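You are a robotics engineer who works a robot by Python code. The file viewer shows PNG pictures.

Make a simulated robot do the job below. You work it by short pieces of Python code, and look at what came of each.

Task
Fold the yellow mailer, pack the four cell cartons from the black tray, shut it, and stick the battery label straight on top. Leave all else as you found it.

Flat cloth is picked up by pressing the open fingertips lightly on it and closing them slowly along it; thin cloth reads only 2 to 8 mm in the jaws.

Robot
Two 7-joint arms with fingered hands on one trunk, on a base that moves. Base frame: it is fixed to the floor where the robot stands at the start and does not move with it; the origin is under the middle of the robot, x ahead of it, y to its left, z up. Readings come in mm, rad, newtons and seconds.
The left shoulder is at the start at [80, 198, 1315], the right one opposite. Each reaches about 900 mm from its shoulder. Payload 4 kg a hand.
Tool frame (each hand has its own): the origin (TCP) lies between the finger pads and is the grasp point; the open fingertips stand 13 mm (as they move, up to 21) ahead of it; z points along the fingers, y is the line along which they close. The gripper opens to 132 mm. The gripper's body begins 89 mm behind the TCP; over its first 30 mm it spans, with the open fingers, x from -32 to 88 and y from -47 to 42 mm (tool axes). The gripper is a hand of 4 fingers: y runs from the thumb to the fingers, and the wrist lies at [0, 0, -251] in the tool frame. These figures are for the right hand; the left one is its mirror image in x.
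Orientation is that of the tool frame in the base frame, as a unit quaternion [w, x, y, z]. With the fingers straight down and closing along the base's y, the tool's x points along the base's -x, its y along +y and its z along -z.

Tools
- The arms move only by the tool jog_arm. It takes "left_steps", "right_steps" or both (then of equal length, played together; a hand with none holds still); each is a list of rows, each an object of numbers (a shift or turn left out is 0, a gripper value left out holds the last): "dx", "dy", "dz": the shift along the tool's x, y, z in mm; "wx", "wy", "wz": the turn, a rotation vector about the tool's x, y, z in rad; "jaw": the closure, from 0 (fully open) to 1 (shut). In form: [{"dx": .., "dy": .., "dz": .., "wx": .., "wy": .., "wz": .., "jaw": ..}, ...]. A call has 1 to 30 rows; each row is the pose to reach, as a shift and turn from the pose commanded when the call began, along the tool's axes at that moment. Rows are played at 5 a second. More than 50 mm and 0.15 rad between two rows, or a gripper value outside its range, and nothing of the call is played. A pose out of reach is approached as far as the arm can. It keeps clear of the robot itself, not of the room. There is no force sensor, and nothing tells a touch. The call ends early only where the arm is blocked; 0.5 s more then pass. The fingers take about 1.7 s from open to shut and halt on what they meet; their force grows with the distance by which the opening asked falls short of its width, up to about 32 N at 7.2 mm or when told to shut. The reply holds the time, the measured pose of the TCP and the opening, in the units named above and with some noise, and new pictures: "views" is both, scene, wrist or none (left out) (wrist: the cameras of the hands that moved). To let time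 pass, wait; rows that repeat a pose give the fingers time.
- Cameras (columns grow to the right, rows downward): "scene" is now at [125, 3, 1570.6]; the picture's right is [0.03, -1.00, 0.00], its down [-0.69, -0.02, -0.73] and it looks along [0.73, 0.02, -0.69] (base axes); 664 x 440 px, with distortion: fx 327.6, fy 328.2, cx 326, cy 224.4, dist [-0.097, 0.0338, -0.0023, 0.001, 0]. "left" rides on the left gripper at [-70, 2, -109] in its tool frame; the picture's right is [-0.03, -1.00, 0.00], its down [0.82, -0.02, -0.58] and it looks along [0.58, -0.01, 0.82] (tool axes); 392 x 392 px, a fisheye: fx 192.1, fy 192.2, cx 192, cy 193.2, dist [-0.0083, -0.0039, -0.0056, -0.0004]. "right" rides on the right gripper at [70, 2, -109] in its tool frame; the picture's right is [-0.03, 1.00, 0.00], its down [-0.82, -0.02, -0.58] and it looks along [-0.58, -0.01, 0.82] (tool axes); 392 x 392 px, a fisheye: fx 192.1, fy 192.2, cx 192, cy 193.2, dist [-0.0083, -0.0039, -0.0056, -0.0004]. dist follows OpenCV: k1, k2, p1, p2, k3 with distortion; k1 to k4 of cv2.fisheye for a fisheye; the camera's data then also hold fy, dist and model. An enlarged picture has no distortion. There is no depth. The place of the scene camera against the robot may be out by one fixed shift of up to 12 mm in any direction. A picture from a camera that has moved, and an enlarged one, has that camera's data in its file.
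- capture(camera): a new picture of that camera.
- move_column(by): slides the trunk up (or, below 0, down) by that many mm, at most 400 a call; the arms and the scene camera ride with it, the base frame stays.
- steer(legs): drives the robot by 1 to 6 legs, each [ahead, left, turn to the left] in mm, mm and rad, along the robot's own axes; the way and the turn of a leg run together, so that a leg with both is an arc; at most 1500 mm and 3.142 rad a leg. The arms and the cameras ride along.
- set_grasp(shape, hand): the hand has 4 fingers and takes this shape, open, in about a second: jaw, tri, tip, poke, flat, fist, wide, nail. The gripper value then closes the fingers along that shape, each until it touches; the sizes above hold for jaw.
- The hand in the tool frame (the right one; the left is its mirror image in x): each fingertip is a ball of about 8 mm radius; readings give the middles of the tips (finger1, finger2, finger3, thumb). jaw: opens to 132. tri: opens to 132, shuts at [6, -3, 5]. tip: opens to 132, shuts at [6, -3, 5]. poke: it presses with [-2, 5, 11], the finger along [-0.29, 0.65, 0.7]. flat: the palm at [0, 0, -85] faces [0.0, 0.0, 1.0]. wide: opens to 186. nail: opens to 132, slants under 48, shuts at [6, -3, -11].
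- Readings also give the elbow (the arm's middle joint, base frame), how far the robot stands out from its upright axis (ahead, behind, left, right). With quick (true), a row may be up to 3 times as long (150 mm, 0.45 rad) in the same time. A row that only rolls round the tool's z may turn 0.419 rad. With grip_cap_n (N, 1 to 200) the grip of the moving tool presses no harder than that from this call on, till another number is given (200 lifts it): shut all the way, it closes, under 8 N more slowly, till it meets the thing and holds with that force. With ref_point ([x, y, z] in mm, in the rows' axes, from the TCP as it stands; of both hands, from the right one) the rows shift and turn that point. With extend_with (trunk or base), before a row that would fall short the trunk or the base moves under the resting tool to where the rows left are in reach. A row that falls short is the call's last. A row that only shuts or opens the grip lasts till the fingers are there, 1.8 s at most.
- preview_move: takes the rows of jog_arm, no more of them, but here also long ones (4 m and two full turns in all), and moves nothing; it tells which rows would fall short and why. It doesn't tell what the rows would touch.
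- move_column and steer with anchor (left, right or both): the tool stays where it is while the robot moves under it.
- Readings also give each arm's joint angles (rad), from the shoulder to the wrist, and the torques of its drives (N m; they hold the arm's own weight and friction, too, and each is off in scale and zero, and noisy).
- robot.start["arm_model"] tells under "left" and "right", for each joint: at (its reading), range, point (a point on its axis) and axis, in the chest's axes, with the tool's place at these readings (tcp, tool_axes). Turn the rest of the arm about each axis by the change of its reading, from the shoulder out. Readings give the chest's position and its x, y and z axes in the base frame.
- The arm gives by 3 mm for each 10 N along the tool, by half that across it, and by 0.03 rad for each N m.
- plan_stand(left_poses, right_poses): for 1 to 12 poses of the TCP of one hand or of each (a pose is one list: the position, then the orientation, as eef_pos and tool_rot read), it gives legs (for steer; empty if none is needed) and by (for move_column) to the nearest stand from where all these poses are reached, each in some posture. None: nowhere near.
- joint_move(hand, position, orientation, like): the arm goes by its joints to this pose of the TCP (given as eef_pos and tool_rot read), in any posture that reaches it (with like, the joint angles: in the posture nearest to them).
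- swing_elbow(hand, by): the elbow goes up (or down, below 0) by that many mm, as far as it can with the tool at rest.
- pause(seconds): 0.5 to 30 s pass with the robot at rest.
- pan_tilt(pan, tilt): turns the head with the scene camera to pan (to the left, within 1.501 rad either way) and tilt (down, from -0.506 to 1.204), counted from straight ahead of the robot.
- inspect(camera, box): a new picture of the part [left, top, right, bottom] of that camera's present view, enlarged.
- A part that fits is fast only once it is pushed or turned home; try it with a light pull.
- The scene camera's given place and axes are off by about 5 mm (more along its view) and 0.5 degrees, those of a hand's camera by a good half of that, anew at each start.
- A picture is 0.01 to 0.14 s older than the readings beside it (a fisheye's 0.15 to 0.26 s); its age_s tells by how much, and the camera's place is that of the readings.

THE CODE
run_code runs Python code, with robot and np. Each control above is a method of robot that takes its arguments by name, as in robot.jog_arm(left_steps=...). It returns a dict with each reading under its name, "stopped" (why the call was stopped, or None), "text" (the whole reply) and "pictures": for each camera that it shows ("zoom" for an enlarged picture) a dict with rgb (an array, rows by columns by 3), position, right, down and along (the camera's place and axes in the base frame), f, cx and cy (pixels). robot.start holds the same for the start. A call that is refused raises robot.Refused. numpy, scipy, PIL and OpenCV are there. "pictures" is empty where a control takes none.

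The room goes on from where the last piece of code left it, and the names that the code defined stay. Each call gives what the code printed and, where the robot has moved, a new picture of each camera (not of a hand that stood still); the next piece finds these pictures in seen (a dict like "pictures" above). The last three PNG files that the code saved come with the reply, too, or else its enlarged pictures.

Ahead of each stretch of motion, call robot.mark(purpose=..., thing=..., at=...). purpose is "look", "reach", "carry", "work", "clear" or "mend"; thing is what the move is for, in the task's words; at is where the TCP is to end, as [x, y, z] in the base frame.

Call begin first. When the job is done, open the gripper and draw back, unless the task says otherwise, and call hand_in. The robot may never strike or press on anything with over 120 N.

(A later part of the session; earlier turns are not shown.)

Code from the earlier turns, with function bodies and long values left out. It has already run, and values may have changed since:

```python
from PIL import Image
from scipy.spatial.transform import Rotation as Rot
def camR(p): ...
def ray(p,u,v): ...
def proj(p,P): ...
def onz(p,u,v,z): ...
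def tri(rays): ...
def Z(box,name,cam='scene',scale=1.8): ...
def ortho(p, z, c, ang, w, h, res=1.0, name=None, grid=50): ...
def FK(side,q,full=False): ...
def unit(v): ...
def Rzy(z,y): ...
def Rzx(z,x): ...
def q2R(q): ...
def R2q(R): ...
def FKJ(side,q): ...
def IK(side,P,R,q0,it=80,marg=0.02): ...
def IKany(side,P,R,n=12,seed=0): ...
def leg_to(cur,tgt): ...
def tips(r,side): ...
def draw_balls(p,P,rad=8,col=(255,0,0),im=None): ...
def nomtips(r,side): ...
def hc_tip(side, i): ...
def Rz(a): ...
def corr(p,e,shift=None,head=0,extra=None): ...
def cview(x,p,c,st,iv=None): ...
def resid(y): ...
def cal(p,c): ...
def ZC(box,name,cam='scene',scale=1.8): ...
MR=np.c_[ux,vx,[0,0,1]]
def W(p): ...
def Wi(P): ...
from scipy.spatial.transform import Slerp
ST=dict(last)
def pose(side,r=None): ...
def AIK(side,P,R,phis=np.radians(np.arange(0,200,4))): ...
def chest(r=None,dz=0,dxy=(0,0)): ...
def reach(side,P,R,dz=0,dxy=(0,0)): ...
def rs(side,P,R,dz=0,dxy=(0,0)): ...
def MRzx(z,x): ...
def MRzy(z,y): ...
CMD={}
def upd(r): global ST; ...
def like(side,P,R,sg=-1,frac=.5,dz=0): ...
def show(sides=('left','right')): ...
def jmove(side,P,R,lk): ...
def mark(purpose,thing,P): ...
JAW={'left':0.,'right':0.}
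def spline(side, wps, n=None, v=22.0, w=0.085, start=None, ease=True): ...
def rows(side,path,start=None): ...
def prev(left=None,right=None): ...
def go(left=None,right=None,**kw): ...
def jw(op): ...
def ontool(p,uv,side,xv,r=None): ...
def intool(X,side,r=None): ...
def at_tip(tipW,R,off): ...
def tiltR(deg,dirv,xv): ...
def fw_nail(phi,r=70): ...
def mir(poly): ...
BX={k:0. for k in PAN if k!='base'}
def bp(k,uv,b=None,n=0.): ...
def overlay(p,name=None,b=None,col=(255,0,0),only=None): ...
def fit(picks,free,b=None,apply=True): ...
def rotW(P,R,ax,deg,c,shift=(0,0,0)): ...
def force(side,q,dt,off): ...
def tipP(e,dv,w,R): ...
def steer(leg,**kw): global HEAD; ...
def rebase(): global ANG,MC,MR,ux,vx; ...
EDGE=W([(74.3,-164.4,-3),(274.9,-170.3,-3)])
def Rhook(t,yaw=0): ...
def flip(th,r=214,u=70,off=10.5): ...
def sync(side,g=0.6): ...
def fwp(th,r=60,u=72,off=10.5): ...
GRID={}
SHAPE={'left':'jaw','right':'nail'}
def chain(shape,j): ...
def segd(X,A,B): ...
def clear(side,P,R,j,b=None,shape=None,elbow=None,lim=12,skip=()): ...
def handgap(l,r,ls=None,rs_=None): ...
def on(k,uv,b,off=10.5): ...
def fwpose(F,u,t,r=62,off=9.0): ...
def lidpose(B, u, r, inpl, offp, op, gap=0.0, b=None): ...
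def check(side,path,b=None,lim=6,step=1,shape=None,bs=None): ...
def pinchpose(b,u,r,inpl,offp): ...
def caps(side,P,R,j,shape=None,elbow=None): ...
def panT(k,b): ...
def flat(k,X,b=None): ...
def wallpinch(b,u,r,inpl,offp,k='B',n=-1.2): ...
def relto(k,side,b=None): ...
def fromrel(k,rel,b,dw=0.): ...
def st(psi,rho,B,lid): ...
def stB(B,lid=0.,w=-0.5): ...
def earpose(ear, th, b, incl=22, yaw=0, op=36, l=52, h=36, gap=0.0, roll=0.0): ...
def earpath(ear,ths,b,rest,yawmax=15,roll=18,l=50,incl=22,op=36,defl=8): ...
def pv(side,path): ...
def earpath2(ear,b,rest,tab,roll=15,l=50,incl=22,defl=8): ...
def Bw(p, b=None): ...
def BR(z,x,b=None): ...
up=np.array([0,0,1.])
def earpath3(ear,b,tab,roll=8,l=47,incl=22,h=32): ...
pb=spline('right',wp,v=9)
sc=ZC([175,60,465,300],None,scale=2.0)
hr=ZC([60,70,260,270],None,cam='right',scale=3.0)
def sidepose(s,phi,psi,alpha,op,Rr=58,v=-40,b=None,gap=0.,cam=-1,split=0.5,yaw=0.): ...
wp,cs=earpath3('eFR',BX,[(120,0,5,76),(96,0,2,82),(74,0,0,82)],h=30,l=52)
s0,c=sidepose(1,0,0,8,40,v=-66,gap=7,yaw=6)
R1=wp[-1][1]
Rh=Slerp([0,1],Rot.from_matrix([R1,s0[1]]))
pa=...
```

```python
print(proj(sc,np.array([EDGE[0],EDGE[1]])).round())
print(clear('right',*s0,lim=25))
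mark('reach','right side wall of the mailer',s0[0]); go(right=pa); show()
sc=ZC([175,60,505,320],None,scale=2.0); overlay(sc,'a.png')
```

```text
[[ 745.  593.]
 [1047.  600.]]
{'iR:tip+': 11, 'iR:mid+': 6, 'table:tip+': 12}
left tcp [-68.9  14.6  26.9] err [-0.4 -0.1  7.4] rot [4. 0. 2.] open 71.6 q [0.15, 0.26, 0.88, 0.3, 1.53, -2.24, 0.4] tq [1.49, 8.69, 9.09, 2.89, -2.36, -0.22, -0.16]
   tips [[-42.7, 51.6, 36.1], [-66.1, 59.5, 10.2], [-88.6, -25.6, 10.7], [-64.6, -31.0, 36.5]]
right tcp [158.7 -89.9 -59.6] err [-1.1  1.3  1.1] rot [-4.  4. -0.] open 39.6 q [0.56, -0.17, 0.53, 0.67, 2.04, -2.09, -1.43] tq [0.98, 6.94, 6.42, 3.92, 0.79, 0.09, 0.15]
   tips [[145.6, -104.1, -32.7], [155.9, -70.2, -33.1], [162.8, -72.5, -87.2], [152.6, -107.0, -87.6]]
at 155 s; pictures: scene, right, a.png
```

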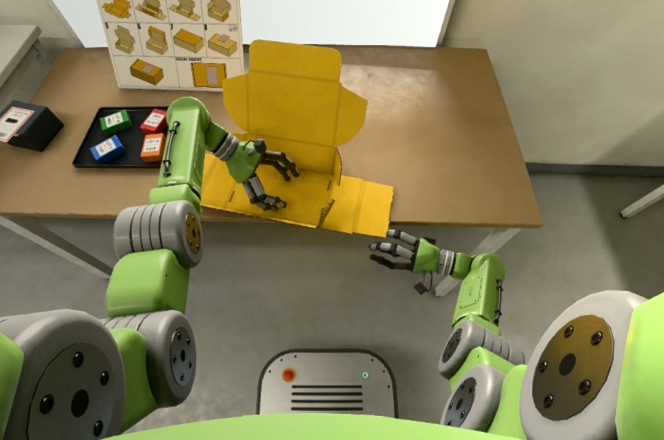

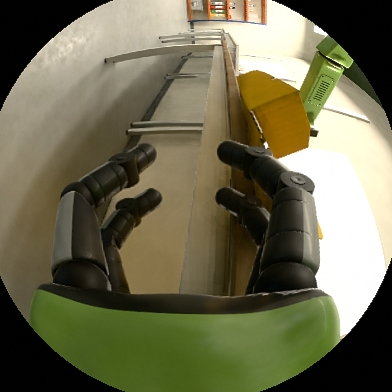

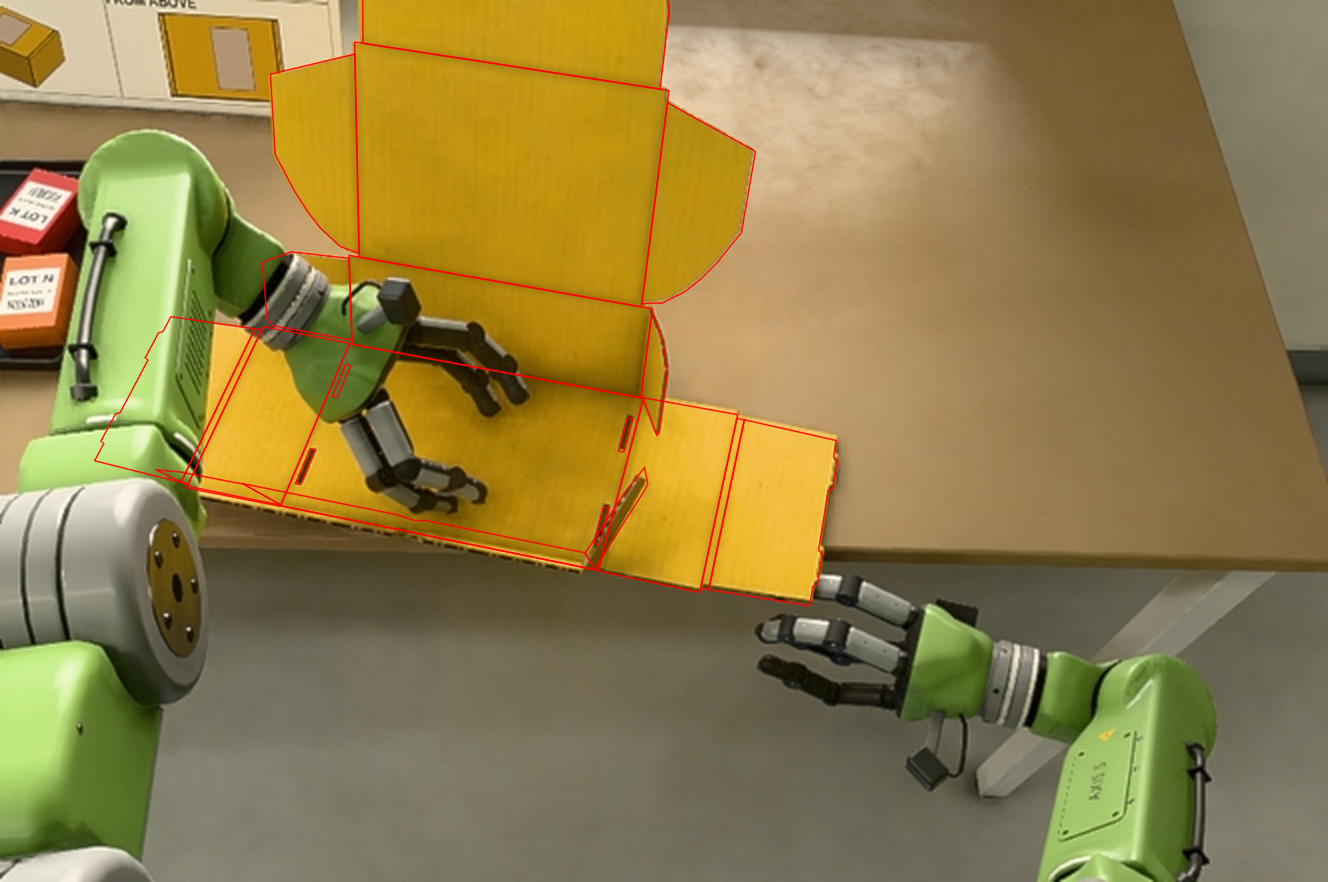

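```python
fit([(sc,'F',(118.3,-149),np.array([582,569])),(sc,'F',(-118.3,-149),np.array([256,508])),(sc,'eFR',(190,-84),np.array([644,474])),(sc,'lid',(110,299),np.array([667,90])),(sc,'B',(118.3,149.3),np.array([651,308]))],['F','eFR','B','lid'])
_chain0=chain
def chain(shape,j):
    if shape!='wide': return _chain0(shape,j)
    op=186*(1-j)
    if op<=132: return _chain0('jaw',1-op/132)
    c=_chain0('jaw',0.)-[34,-95]; r=np.hypot(*c[3]); a=np.arcsin((8+op/2-34)/r)-np.arctan2(*c[3])
    return c@np.array([[np.cos(a),-np.sin(a)],[np.sin(a),np.cos(a)]])+[34,-95]
print(chain('wide',0),chain('wide',1-155/186))
def strad(bu,op,yaw=0,incl=17,roll=0,b=None):
    # right hand spread over the right end; bu = place of the upper back fingertip in the box frame
    a=np.radians(incl); Q=Rz(np.radians(yaw)); R=BR(Q@(-np.cos(a),0,-np.sin(a)),(0,0,1),b)
    R=Rot.from_rotvec(R[:,2]*np.radians(roll)).as_matrix()@R
    j=1-op/186; t=chain('wide',j)[3]
    return (Bw(bu,b)-R@np.array([18,t[0],t[1]]),R,j)
SA=strad((136,119,43),186,10)
for nm,p,B,F in(('A',SA,60,61),('B',strad((104,118,43),186,10),60,61),('C',strad((104,89,43),186,10),86,61),('D',strad((104,87.5,43),186,0,roll=-2.5),88,61),('E',strad((102,85.6,43),155),90,90)):
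    c=dict(BX);c.update(B=B,F=F)
    print(nm,flat('base',p[0]).round(),[flat('base',p[0]+p[1]@np.array([x,s*chain('wide',p[2])[3][0],chain('wide',p[2])[3][1]])).round().tolist() for s in(1,-1) for x in(18,-18)],clear('right',*p,b=c,shape='wide',lim=7),rs('right',*p[:2]).split('|')[1])
```

```text
{'F': 62.0, 'eFR': 73.2, 'B': 60.9, 'lid': -0.4} res [-2, 2, -18, -7, -3, 6, 1, 1, 1, 0]
[[ 34.  -95. ]
 [ 75.6 -60.5]
 [ 96.3 -33.2]
 [101.  -10.3]] [[ 34.  -95. ]
 [ 69.1 -53.8]
 [ 84.8 -23.5]
 [ 85.5  -0.1]]
A [149.  19.  23.] [[136.0, 119.0, 43.0], [146.0, 121.0, 9.0], [171.0, -80.0, 43.0], [181.0, -78.0, 9.0]] {'oR:tip-': 1, 'oR:mid-': 7, 'sR:tip-': 4, 'sR:mid-': 5, 'iR:tip-': 6, 'iR:mid-': 5, 'table:tip+': 4}  n4 q1 0.2 q5 1.9..1.9 q6 -2.0..-1.9 q7 0.2..0.5
B [117.  18.  23.] [[104.0, 118.0, 43.0], [114.0, 120.0, 9.0], [139.0, -81.0, 43.0], [149.0, -79.0, 9.0]] {'B:tip+': 1, 'B:mid+': 1, 'eFR:tip-': 5, 'eBR:tip+': 2, 'eBR:mid+': 1, 'wR:mid+': 6, 'oR:tip-': 1, 'oR:mid-': 5, 'iR:block': 6, 'table:tip+': 4}  n4 q1 0.1 q5 1.8..1.9 q6 -1.9..-1.8 q7 0.2..0.4
C [117. -11.  23.] [[104.0, 89.0, 43.0], [114.0, 91.0, 9.0], [139.0, -110.0, 43.0], [149.0, -108.0, 9.0]] {'B:tip+': -2, 'B:mid+': -1, 'eBR:tip+': -1, 'eBR:mid+': -1, 'iR:block': 6, 'table:tip+': 4}  n5 q1 0.1 q5 1.8..1.9 q6 -1.9..-1.8 q7 0.2..0.5
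D [101. -13.  19.] [[104.0, 88.0, 43.0], [115.0, 89.0, 9.0], [107.0, -114.0, 35.0], [117.0, -113.0, 0.0]] {'base:tip+': 7, 'F:tip-': 1, 'F:mid-': 1, 'B:tip+': -4, 'B:mid+': -3, 'eFR:tip-': 2, 'eFR:mid-': 1, 'eBR:tip+': -4, 'eBR:mid+': -3, 'oR:tip+': 7, 'oR:mid+': 7, 'iR:block': 2, 'table:tip+': 4}  n6 q1 0.0 q5 1.8..1.8 q6 -1.6..-1.5 q7 0.0..0.4
E [107.   0.  26.] [[102.0, 86.0, 43.0], [113.0, 86.0, 9.0], [102.0, -85.0, 43.0], [113.0, -85.0, 9.0]] {'base:tip-': 4, 'F:tip-': -2, 'F:mid-': -2, 'B:tip+': -2, 'B:mid+': -2, 'eFR:tip-': -1, 'eFR:mid-': -2, 'eBR:tip+': -1, 'eBR:mid+': -2, 'oR:tip-': 5, 'table:tip+': 4}  n7 q1 0.1 q5 1.8..1.8 q6 -1.7..-1.6 q7 0.1..0.5
at 155 s; pictures: none, as the robot has not moved
```

```python
SA=strad((146,120,46),186,10,incl=20,roll=1.5)
print(clear('right',*SA,shape='wide',lim=9), clear('right',SA[0],SA[1],0.,shape='jaw',lim=9),flat('base',SA[0]).round())
P,R=CMD['right']; Rh=Slerp([0,1],Rot.from_matrix([R,SA[1]]))
pa=spline('right',[(P+MR@np.array([-6,-42,4.]),R),(Bw((250,-118,-5)),Rh(0.05).as_matrix(),jw(40)),(Bw((232,-85,58)),Rh(0.4).as_matrix(),jw(50)),(Bw((195,-15,52)),Rh(0.9).as_matrix(),jw(100)),(SA[0],SA[1],0.)],v=26,w=0.12)
print(len(pa)); check('right',pa,lim=8); print(pv('right',pa))
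```

```text
{'table:tip+': 7} {'eBR:tip+': 4, 'oR:tip-': 3, 'table:tip+': 3} [159.  19.  28.]
20
   right 0 {'iR:mid+': 8}
   right 19 {'eBR:tip+': 4, 'oR:tip-': 3, 'table:tip+': 3}
every row is in reach
at 155 s; pictures: scene
```

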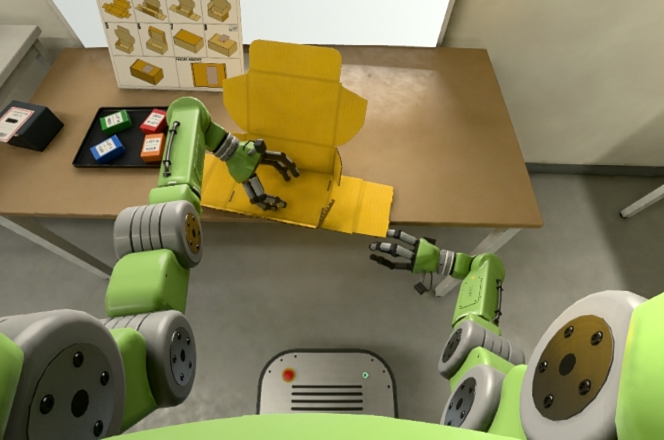

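```python
PA=SA[0]-SA[1][:,2]*14+up*2
pa=spline('right',[(P+MR@np.array([-6,-42,3.]),R),(Bw((250,-118,-5)),Rh(0.05).as_matrix(),jw(40)),(Bw((235,-85,58)),Rh(0.4).as_matrix(),jw(50)),(Bw((205,-15,55)),Rh(0.9).as_matrix(),jw(100)),(PA,SA[1],0.)],v=26,w=0.12)
check('right',pa,lim=8)
mark('reach','front and back wall of the mailer',PA); go(right=pa,grip_cap_n=200)
r=upd(robot.set_grasp(shape='wide',hand='right')); JAW['right']=0.; SHAPE['right']='wide'
show(['right']); print(ST['right_fingertips'])
sc=ZC([175,60,505,320],None,scale=2.0); overlay(sc,'a.png')
hr=ZC([0,0,392,392],None,cam='right',scale=2.5); 
Image.fromarray(robot.capture(camera='right')['pictures']['right']['rgb']).resize((980,980),Image.BICUBIC).save('b.png')
```

```text
right 0 {'iR:mid+': 8}
right tcp [90.6 13.6 35.7] err [0.9 0.5 0.9] rot [3. 0. 1.] open 185.4 q [0.22, 0.03, 0.87, 0.42, 1.86, -2.01, 0.39] tq [0.37, 13.06, 9.09, 4.8, 0.95, 0.27, 0.1]
   tips [[98.3, 114.8, 55.3], [111.6, 115.3, 20.3], [104.7, -87.8, 25.2], [94.3, -87.3, 59.7]]
[[18.9, 100.9, -11.6], [-18.5, 102.6, -12.1], [-17.8, -100.7, -11.9], [18.2, -101.3, -13.9]]
at 160 s; pictures: scene, right, a.png, b.png
```

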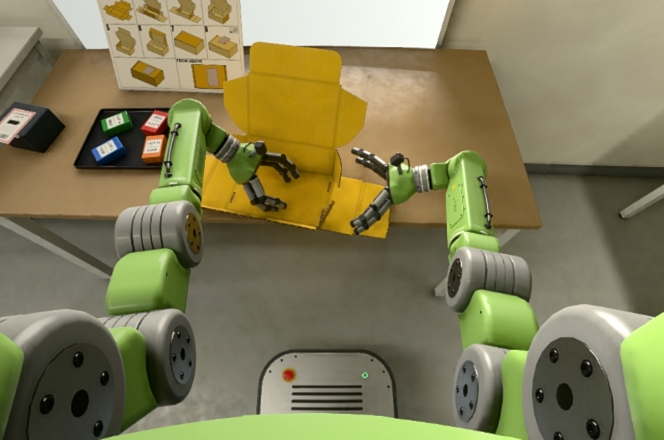

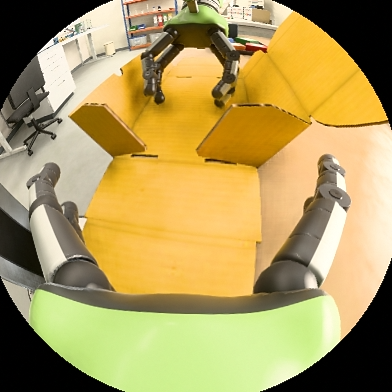

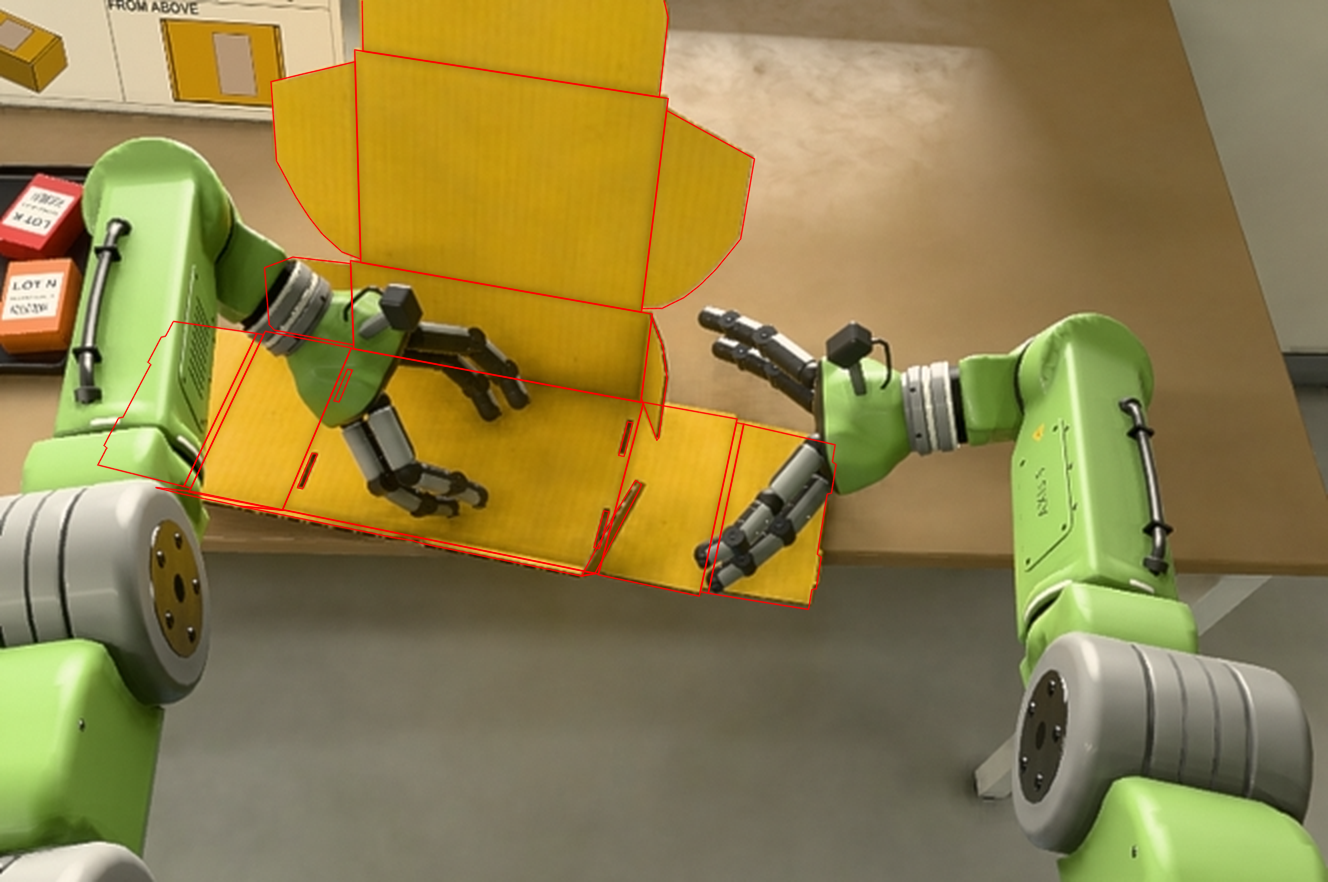

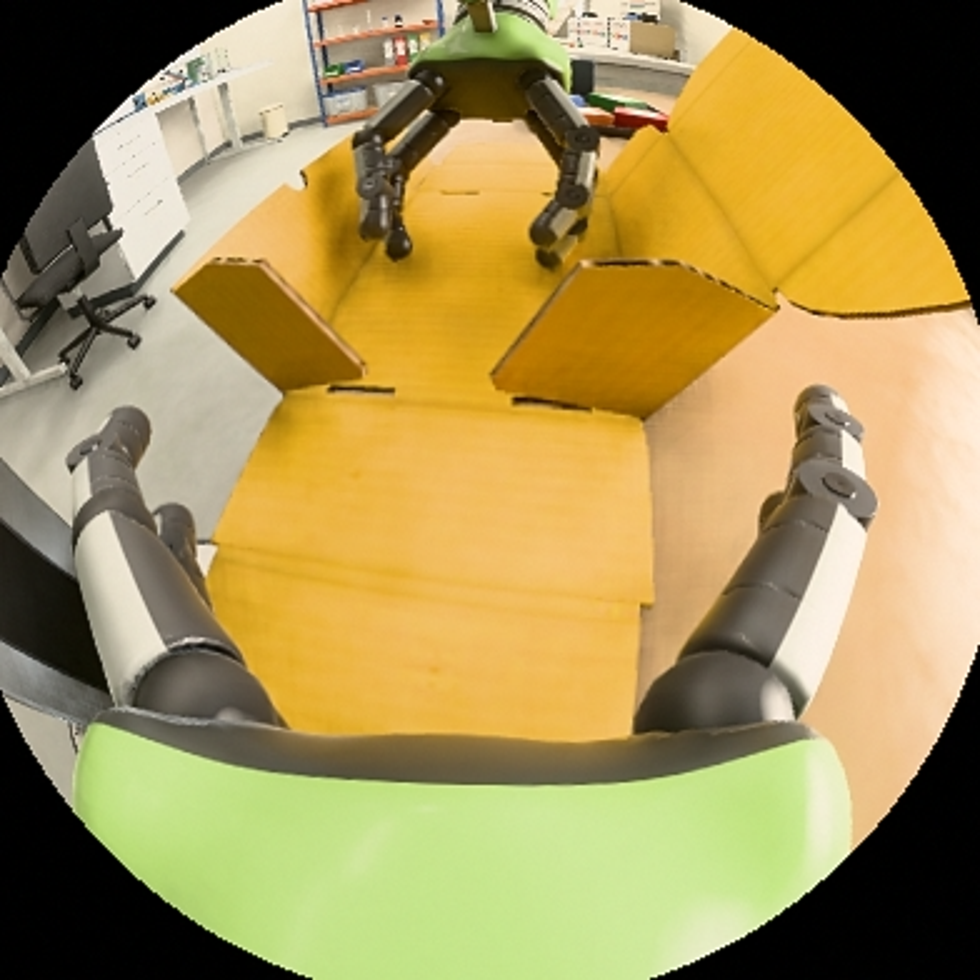

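```python
z=ZC([335,135,415,245],None,scale=2.0)
im=Image.fromarray(z['rgb']); from PIL import ImageDraw; d=ImageDraw.Draw(im)
P,R=pose('right'); ch=chain('wide',0)
for s in(1,-1):
    pts=proj(z,np.array([P+R@np.array([18,s*y,zz]) for y,zz in ch])); d.line([tuple(p) for p in pts],fill=(255,0,0),width=2)
    for p in pts: d.ellipse([p[0]-4,p[1]-4,p[0]+4,p[1]+4],fill=(255,0,0))
im.save('a.png')
```

```text
at 160 s; pictures: a.png
```

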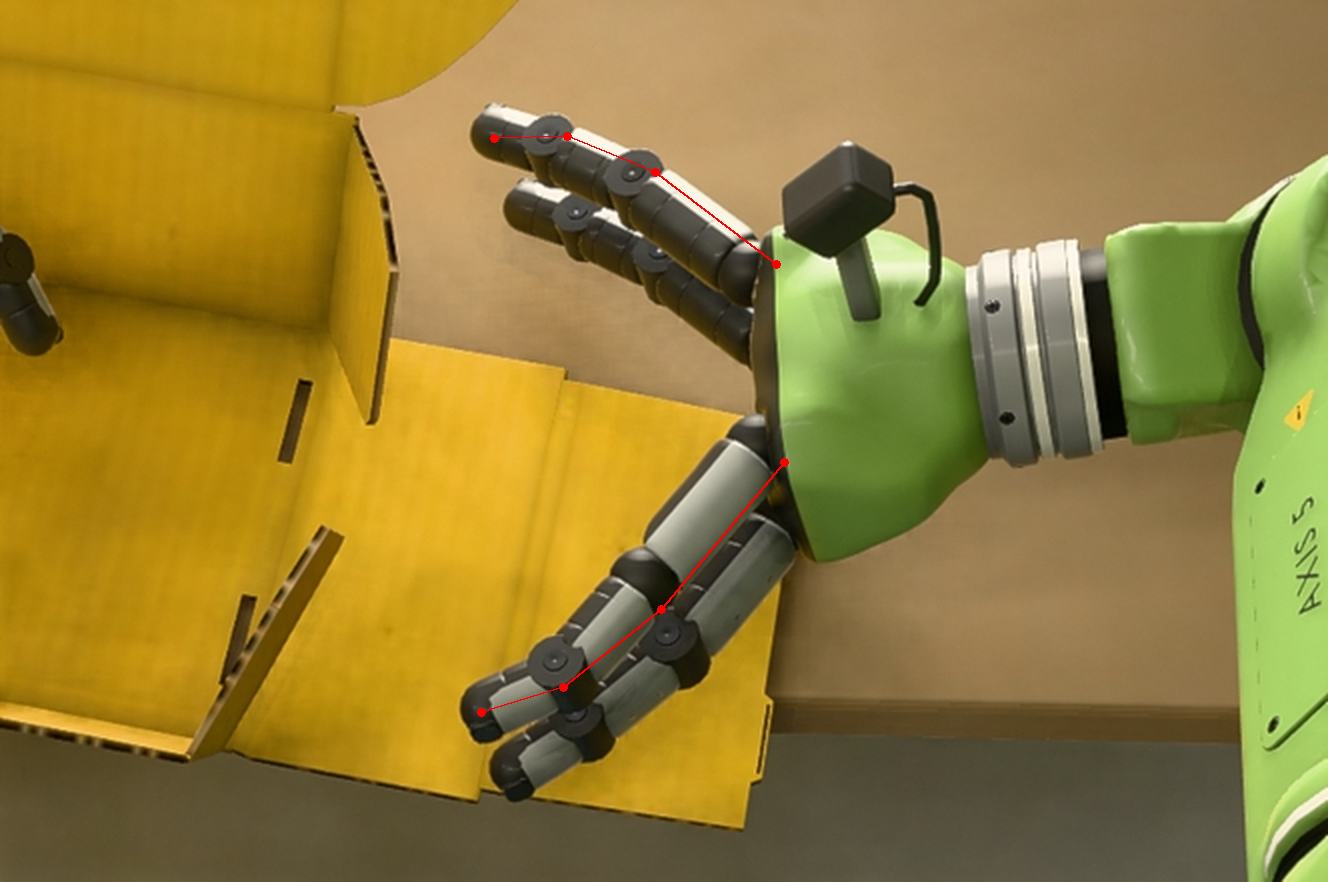

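```python
for uv,xv in(((546,133),26),((633,173),27),((554,660),26),((574,713),-10),((667,633),-9),((573,212),-10),((650,256),-9),((495,131),18),((485,712),18),((513,770),-18),((527,205),-18)):
    print(uv,np.round(ontool(z,uv,'right',xv),1))
```

```text
(546, 133) [ 26.   92.  -28.8]
(633, 173) [ 27.   69.4 -55.6]
(554, 660) [ 26.  -92.  -32.6]
(574, 713) [-10.  -88.8 -29. ]
(667, 633) [ -9.  -67.2 -56. ]
(573, 212) [-10.   90.1 -28. ]
(650, 256) [ -9.   66.7 -52.5]
(495, 131) [ 18.  104.  -10.3]
(485, 712) [  18.  -100.9  -11.3]
(513, 770) [ -18.  -100.4   -9.2]
(527, 205) [-18.  103.2 -10.7]
at 160 s; pictures: none, as the robot has not moved
```

```python
WIDE=np.array([[34,-95],[68,-55],[91,-29.5],[101.3,-11.5]])
def chain(shape,j):
    if shape!='wide': return _chain0(shape,j)
    op=186*(1-j)
    if op<=132: return _chain0('jaw',1-op/132)
    t=(op-132)/54; c=_chain0('jaw',0.).copy(); c[2]=[72,-16]; c[1]=[58,-47]
    return c*(1-t)+WIDE*t
PS={'A':(strad((135,121,46),186,10,incl=20,roll=1.5),61,62),'B':(strad((107,119,44.5),186,10,incl=20,roll=1.5),61,62),'C':(strad((107,92,44.5),186,10,incl=19,roll=0),87,62),'D':(strad((107,92.5,44),186,0,incl=19,roll=-1.5),90,63)}
for nm,(p,B,F) in PS.items():
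    c=dict(BX);c.update(B=B,F=F)
    print(nm,flat('base',p[0]).round(),[flat('base',p[0]+p[1]@np.array([x,s*chain('wide',p[2])[3][0],chain('wide',p[2])[3][1]])).round().tolist() for s in(1,-1) for x in(18,-18)],clear('right',*p,b=c,lim=6))
c=dict(BX);c.update(B=90,F=90); print(clear('left',*pose('left'),JAW['left'],b=c))
```

```text
A [147.  20.  28.] [[135.0, 121.0, 46.0], [147.0, 122.0, 12.0], [168.0, -79.0, 51.0], [181.0, -78.0, 17.0]] {}
B [119.  18.  26.] [[107.0, 119.0, 44.0], [119.0, 120.0, 11.0], [140.0, -81.0, 49.0], [153.0, -80.0, 16.0]] {'B:tip+': -2, 'B:mid+': -3, 'eFR:tip-': 5, 'eBR:tip+': -1, 'eBR:mid+': -3, 'table:tip+': 6}
C [120.  -9.  24.] [[107.0, 92.0, 44.0], [119.0, 94.0, 10.0], [142.0, -108.0, 44.0], [154.0, -105.0, 10.0]] {'B:tip+': -2, 'B:mid+': -3, 'eBR:tip+': -2, 'eBR:mid+': -3, 'table:tip+': 5}
D [103.  -8.  21.] [[107.0, 92.0, 44.0], [119.0, 93.0, 10.0], [109.0, -110.0, 39.0], [120.0, -109.0, 5.0]] {'F:tip-': -6, 'F:mid-': -4, 'B:tip+': -2, 'B:mid+': -4, 'eFR:tip-': -6, 'eFR:mid-': -5, 'eBR:tip+': -2, 'eBR:mid+': -4, 'table:tip+': 5}
{'base:tip-': 2, 'F:tip-': 10, 'F:mid-': 8, 'table:tip+': 5}
at 160 s; pictures: none, as the robot has not moved
```

```python
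pA=strad((132,124,47),186,11,incl=20,roll=1.5); pB=strad((107,122,44.5),186,11,incl=20,roll=1.5); pC=strad((107,91,44),186,10,incl=19,roll=-0.5)
sync('right')
pa=spline('right',[pA,pB],v=12); pa+=spline('right',[pC],v=9,start=pa[-1]); print(len(pa),pv('right',pa))
mark('work','back wall of the mailer',pC[0]); go(right=pa); show()
c=dict(BX);c.update(B=88)
sc=ZC([175,40,465,280],None,scale=2.0); overlay(sc,'a.png',c)
print([flat('base',t).round(1) for t in tips(ST,'right')])
```

```text
10 every row is in reach
left tcp [-68.8  14.7  26.6] err [-0.3 -0.   7.1] rot [4. 0. 2.] open 71.2 q [0.15, 0.27, 0.86, 0.3, 1.52, -2.23, 0.38] tq [1.44, 8.57, 8.76, 2.84, -2.3, -0.08, -0.14]
   tips [[-42.5, 51.7, 35.8], [-66.0, 59.6, 9.9], [-88.4, -25.5, 10.4], [-64.5, -31.0, 36.2]]
right tcp [32.2 -8.9 22.1] err [-0.2 -1.9 -0.3] rot [ 4. -2. -9.] open 186.1 q [0.1, -0.1, 0.89, 0.52, 1.82, -1.84, 0.31] tq [0.04, 11.27, 8.62, 4.39, 1.03, -0.14, 0.13]
   tips [[43.2, 96.4, 45.4], [53.3, 92.6, 10.7], [47.8, -112.6, 8.9], [36.4, -110.6, 42.7]]
[array([110.2,  94.1,  45.4]), array([120.8,  92.3,  10.7]), array([ 155.7, -109.9,    8.9]), array([ 144.2, -110.3,   42.7])]
at 162 s; pictures: scene, right, a.png
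```

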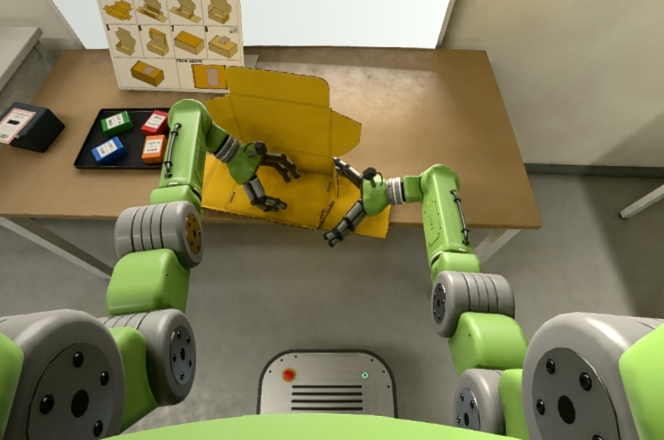

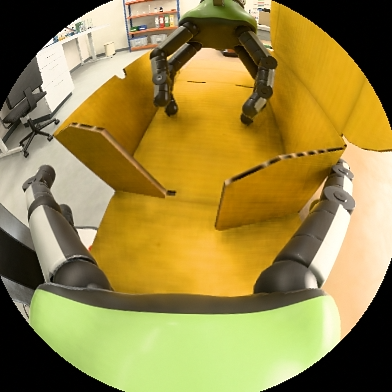

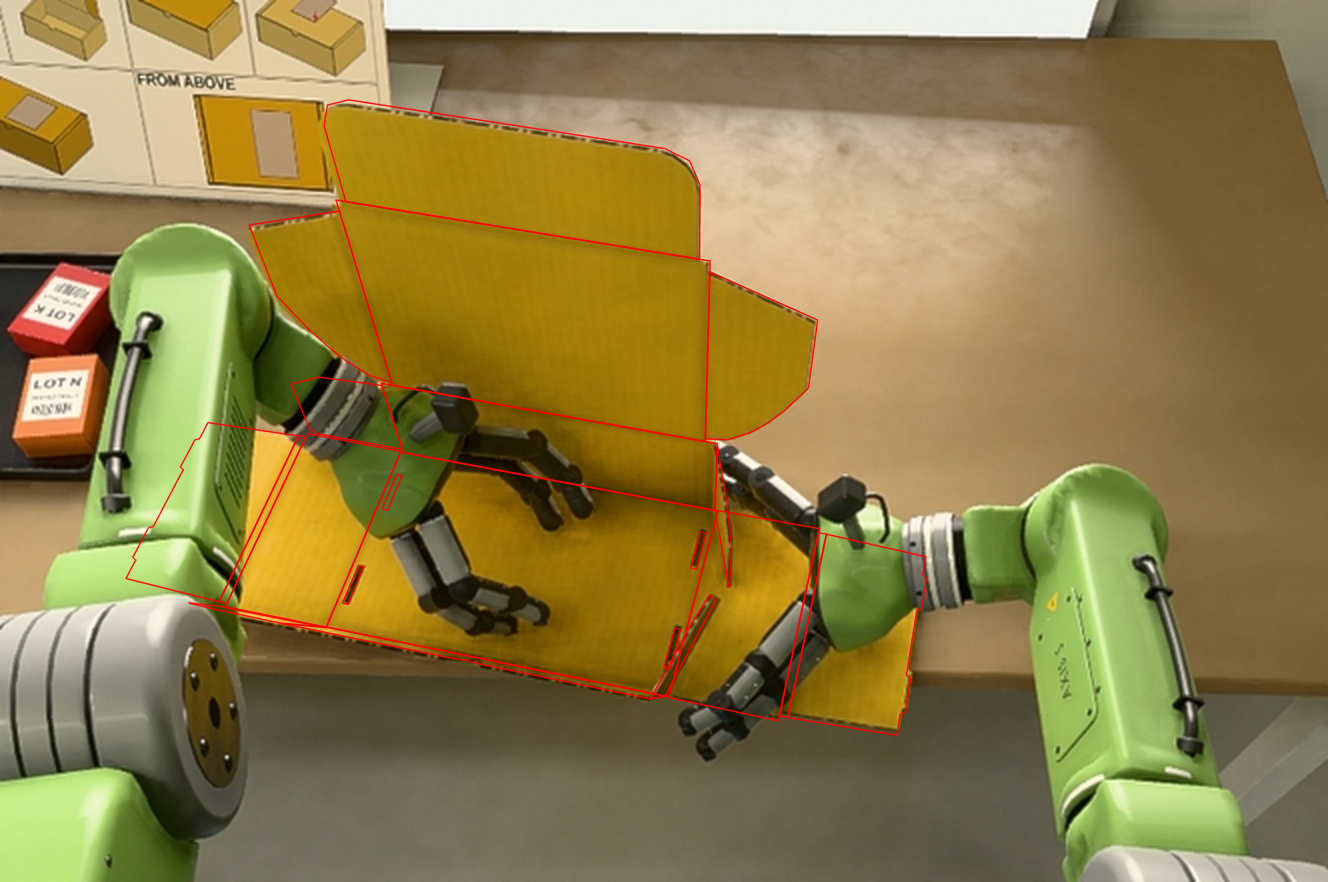

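```python
BX['B']=88.5
pD1=strad((106.5,91,44),186,3,incl=18,roll=-2); pD=strad((106,92,44),186,0,incl=18,roll=-2)
pE=strad((105,89.5,44),168,0,incl=17,roll=0)
pa=spline('right',[pD1,pD],n=5); pa+=spline('right',[pE],n=5,start=pa[-1]); print(len(pa),pv('right',pa))
c=dict(BX);c.update(F=80); print(clear('right',*pE,b=c,lim=7))
mark('work','front wall of the mailer',pE[0]); go(right=pa); show()
print(ST['right_fingertips']); print([flat('base',t).round(1) for t in tips(ST,'right')])
sc=ZC([175,40,465,280],None,scale=2.0); overlay(sc,'a.png',c)
z=ZC([310,135,415,255],'b.png',scale=2.0)
```

```text
10 every row is in reach
{'F:tip-': -6, 'F:mid-': -6, 'B:tip+': -4, 'B:mid+': -5, 'eFR:tip-': -6, 'eFR:mid-': -7, 'eBR:tip+': -4, 'eBR:mid+': -6, 'oR:tip+': 7, 'oR:mid+': 6, 'table:tip+': 5}
left tcp [-68.9  15.2  26.7] err [-0.4  0.5  7.2] rot [5. 3. 0.] open 71.5 q [0.15, 0.26, 0.86, 0.31, 1.52, -2.23, 0.38] tq [0.49, 9.25, 7.77, 2.13, -2.22, -0.05, -0.11]
   tips [[-42.5, 52.2, 35.8], [-65.8, 58.2, 9.9], [-88.6, -24.9, 10.5], [-64.5, -30.5, 36.2]]
right tcp [18.   4.6 25.9] err [-0.8  2.   0.8] rot [-5.  2. -2.] open 167.0 q [0.06, -0.23, 0.93, 0.62, 1.79, -1.6, 0.29] tq [-2.55, 7.15, 8.12, 4.64, 1.16, -1.18, -0.05]
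   tips [[35.1, 92.0, 44.0], [44.2, 89.5, 9.4], [7.8, -77.6, 9.7], [-0.6, -81.6, 45.2]]
[[18.0, 88.9, -4.9], [-17.9, 88.5, -3.8], [-17.8, -82.5, -1.3], [18.3, -88.3, -4.5]]
[array([103.1,  88.1,  44. ]), array([112.5,  87.5,   9.4]), array([109.7, -83.5,   9.7]), array([102.2, -89.1,  45.2])]
at 165 s; pictures: scene, right, a.png, b.png
```

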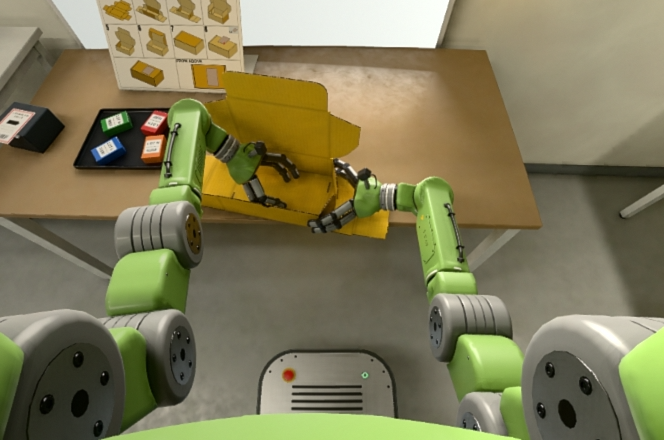

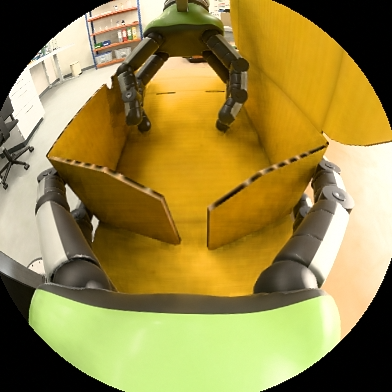

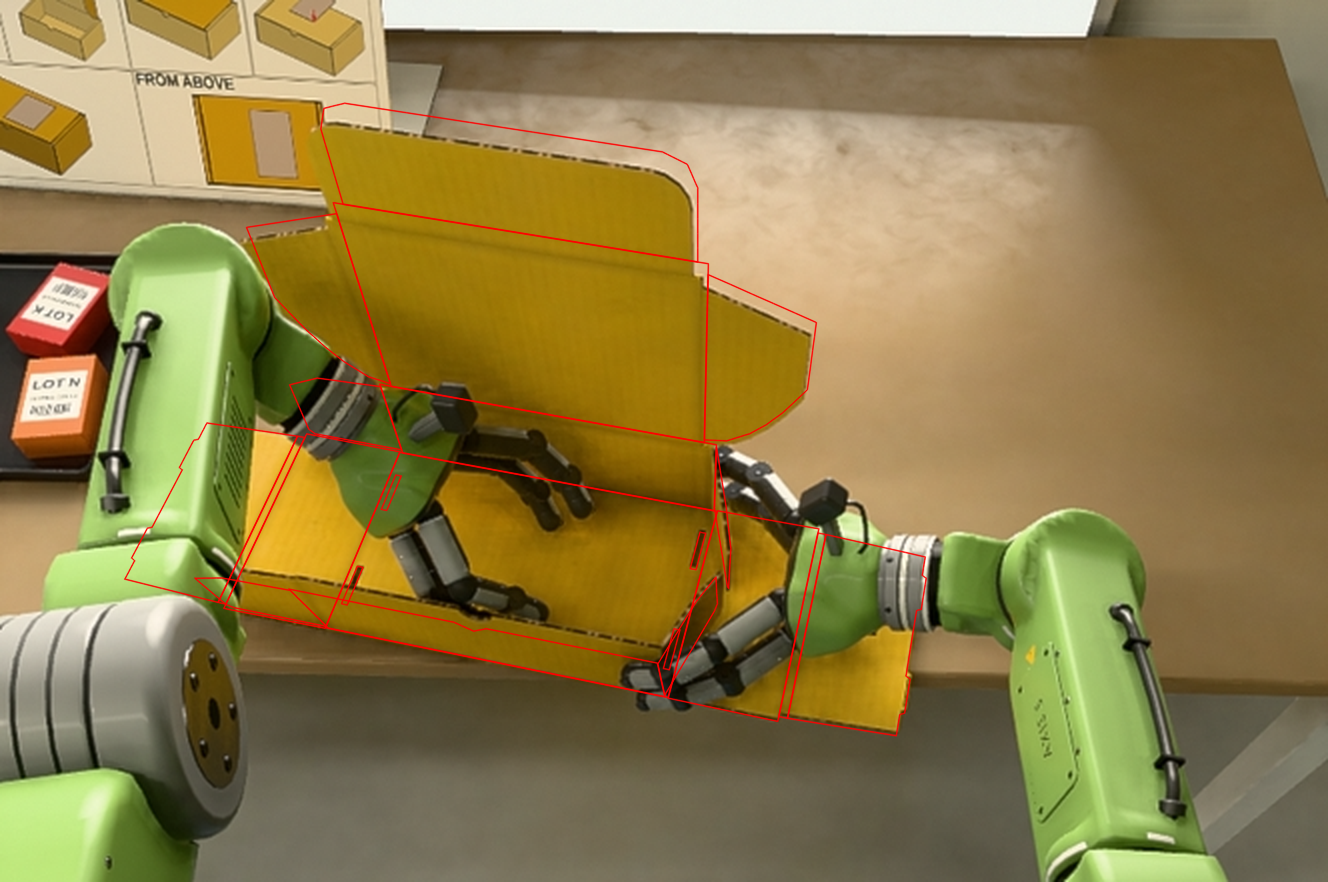

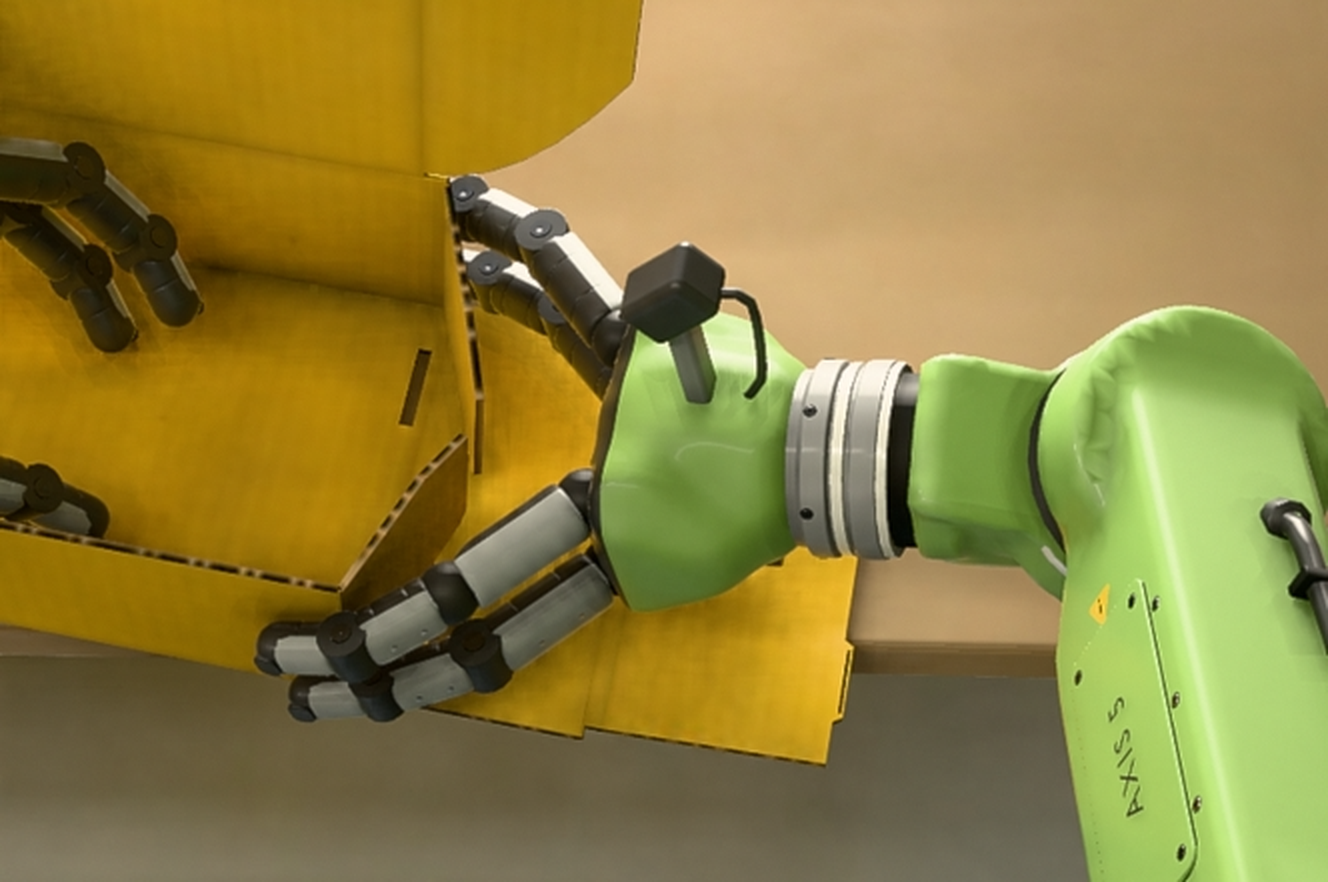

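```python
pk=[(sc,'F',(118.3,-149),np.array([661,648])),(sc,'lid',(110,299),np.array([704,275])),(sc,'lid',(-110,299),np.array([329,217])),(sc,'B',(118.3,149.3),np.array([715,446])),(sc,'iR',(271.7,-70.7),np.array([897,734])),(sc,'oR',(194.5,-77.6),np.array([779,720])),(sc,'base',(114.4,56),np.array([701,531])),(sc,'base',(-114.4,-25),np.array([359,566])),(sc,'wL',(-173.5,269.7),np.array([250,238]))]
fit(pk,['u','v','yaw','F','B','lid'])
print(force('right',ST['right_joint angles'],np.array(ST['right_joint torques'])-np.array([0.3,10.3,8.8,4.6,1.0,0.25,0.1]),(0,0,0)))
hr=ZC([20,60,372,300],None,cam='right',scale=3.0); overlay(hr,'c.png')
print(clear('left',*pose('left'),JAW['left'],elbow=np.array(ST['left_elbow']),lim=25))
```

```text
{'u': -82.3, 'v': 26.6, 'yaw': -11.4, 'F': 87.2, 'B': 90.0, 'lid': 1.4} res [1, 0, 2, 1, -1, -3, 2, 0, 0, 1, 0, 0, 3, 1, 2, -1, -8, -2]
(array([ 2.3,  7.4, -2.5]), [-0.2, -0.86, 0.3, 0.58, -0.11, 0.02, -0.15])
{'base:tip-': 2, 'base:mid-': 14, 'F:tip-': 12, 'F:mid-': 10, 'B:tip+': 25, 'B:prox+': 20, 'lid:prox+': 22, 'wL:forearm': 13, 'table:tip-': 5}
at 165 s; pictures: c.png
```

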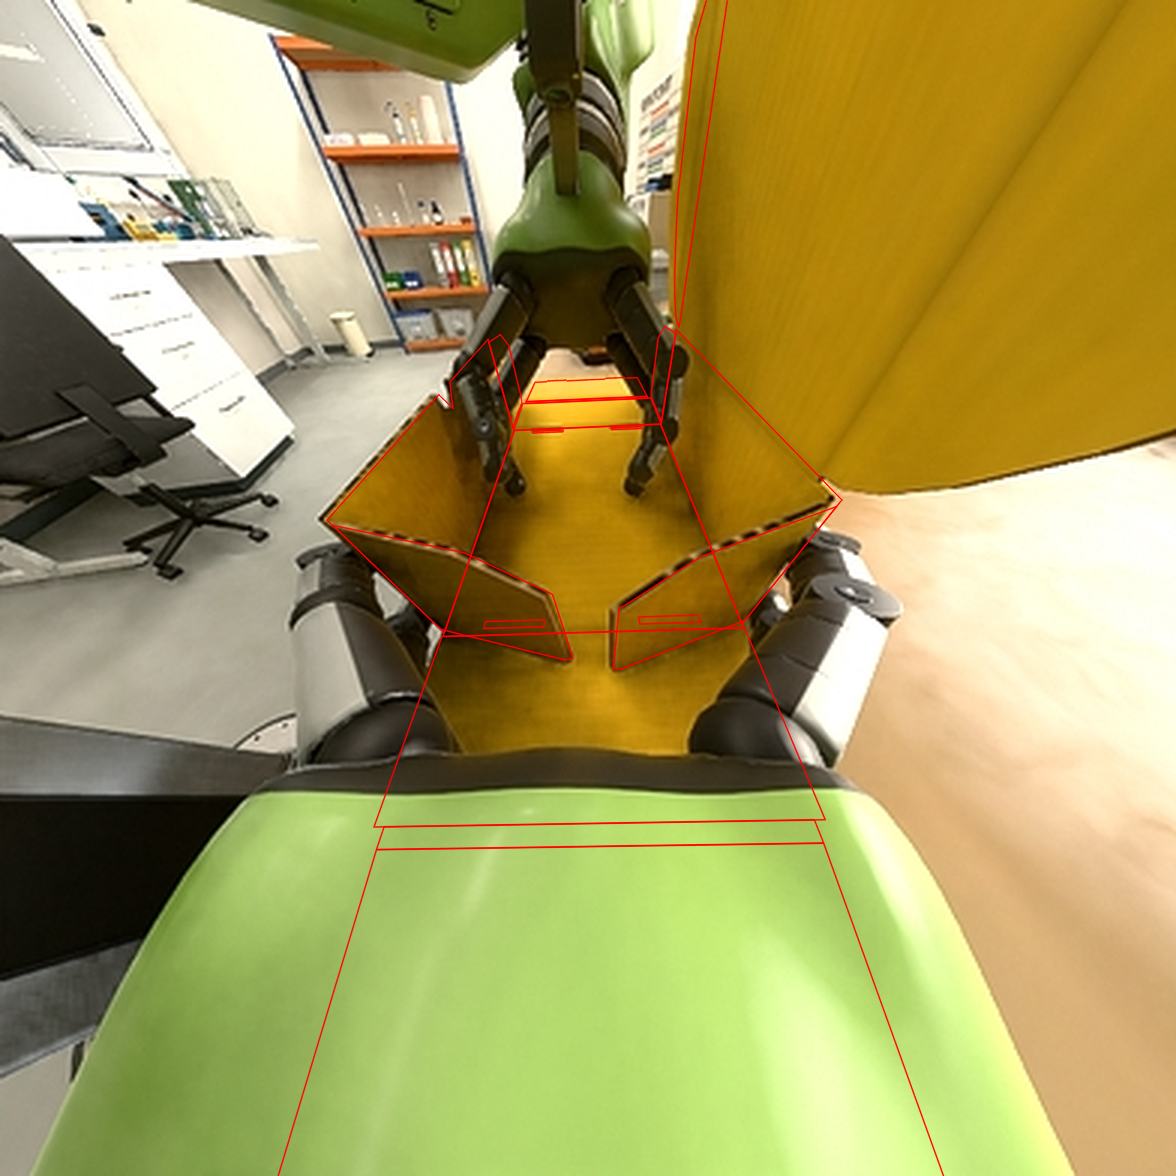

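```python
r=robot.capture(camera='right'); print([ (k,r[k]) for k in r if k in('right_gripper_width','right_fingertips','time_s')])
P,R=CMD['left']
L1=(Bw((-45,-8,105)),BR((.8,0,-.6),(0,0,-1)),jw(60))
pl=spline('left',[(P+up*14,R),(Bw((-5,-8,62)),None),L1],v=16); print(len(pl))
for i,p in enumerate(pl): print(i,clear('left',*p,elbow=np.array(ST['left_elbow'])+up*20,lim=9))
BT=dict(BX); BT.update(u=45,v=0,yaw=7)
def lead(op,ut,wt=47,incl=20,b=None):
    # left hand spread over the left end; upper tips at u=ut, w=wt
    a=np.radians(incl); R=BR((np.cos(a),0,-np.sin(a)),(0,0,-1),b); j=1-op/186; t=chain('wide',j)[3]
    return (Bw((ut,0,wt),b)-R@np.array([-18,0,t[1]]),R,j)
LA=lead(186,-225,52,b=BT); print(Wi(LA[0]).round(),rs('left',*LA[:2]),clear('left',*LA,b=BT,shape='wide',lim=15),clear('left',LA[0],LA[1],0,b=BT,shape='jaw',lim=15))
for t in[(0,0,8,40),(45,0,28,52),(90,0,46,58),(90,90,66,56),(90,180,90,8)]:
    p,c=sidepose(-1,*t,b=BT,v=-50,yaw=6 if t[0]==0 else 0); print(t,Wi(p[0]).round(),rs('left',*p[:2]).split('|')[1],clear('left',*p,b=c,lim=12) if t[0]==0 else '')
```

```text
[]
8
0 {'base:tip+': 5, 'table:tip+': 8}
1 {}
2 {}
3 {}
4 {}
5 {}
6 {}
7 {}
[-174.  -27.   31.] none | n6 q1 0.6 q5 1.9..2.2 q6 -2.6..-2.3 q7 0.3..0.8 {'table:tip+': 13} {'eFL:tip-': 11, 'eBL:tip+': 10, 'iL:tip-': 4, 'iL:mid+': 11, 'table:tip+': 7}
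(0, 0, 8, 40) [-208.  -82.  -54.]  none {'iL:tip+': 4, 'iL:mid+': 0, 'table:tip+': 4}
(45, 0, 28, 52) [-192.  -79.   55.]  n4 q1 0.6 q5 1.9..2.2 q6 -2.7..-2.4 q7 -1.1..-0.7 
(90, 0, 46, 58) [-108.  -69.  110.]  n5 q1 0.3 q5 1.7..2.1 q6 -2.8..-2.4 q7 -0.7..-0.1 
(90, 90, 66, 56) [-48. -62.  78.]  n6 q1 -0.0 q5 1.2..1.8 q6 -2.8..-2.2 q7 -0.6..0.1 
(90, 180, 90, 8) [-65. -64.  27.]  n6 q1 -0.3 q5 0.7..1.2 q6 -2.7..-2.1 q7 -0.5..-0.0
at 165 s; pictures: none, as the robot has not moved
```

```python
for bu in(45,90,130,170):
  for yw in(3,7,11):
    b=dict(BX); b.update(u=bu,v=-5,yaw=yw); o=[]
    for al,y2 in((8,6),(8,14),(0,8),(16,8)):
        p,c=sidepose(-1,0,0,al,40,b=b,v=-66,yaw=y2,gap=7); q=reach('left',*p[:2]); o.append(int((q[:,5]<0).sum()) if len(q) else 0)
    rel=strad((105,89.5,44),168,0,incl=17,b=b); q=reach('right',*rel[:2])
    print(bu,yw,o,'right',int((q[:,5]<0).sum()) if len(q) else 0, clear('left',*sidepose(-1,0,0,8,40,b=b,v=-66,yaw=6,gap=7)[0],b=b,lim=20))
```

```text
45 3 [0, 0, 0, 4] right 6 {'iL:tip+': 11, 'iL:mid+': 6, 'table:block': 0}
45 7 [0, 5, 0, 5] right 4 {'iL:tip+': 11, 'iL:mid+': 6}
45 11 [5, 4, 0, 4] right 3 {'iL:tip+': 11, 'iL:mid+': 6}
90 3 [0, 5, 0, 5] right 4 {'iL:tip+': 11, 'iL:mid+': 6, 'table:block': 0}
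90 7 [5, 4, 0, 4] right 3 {'iL:tip+': 11, 'iL:mid+': 6}
90 11 [4, 4, 3, 5] right 2 {'iL:tip+': 11, 'iL:mid+': 6}
130 3 [3, 5, 0, 4] right 3 {'iL:tip+': 11, 'iL:mid+': 6, 'table:block': 0}
130 7 [5, 4, 4, 5] right 3 {'iL:tip+': 11, 'iL:mid+': 6}
130 11 [4, 4, 4, 5] right 0 {'iL:tip+': 11, 'iL:mid+': 6}
170 3 [3, 4, 6, 6] right 3 {'iL:tip+': 11, 'iL:mid+': 6, 'table:block': 0}
170 7 [4, 4, 5, 5] right 0 {'iL:tip+': 11, 'iL:mid+': 6}
170 11 [4, 7, 4, 5] right 0 {'iL:tip+': 11, 'iL:mid+': 6}
at 165 s; pictures: none, as the robot has not moved
```

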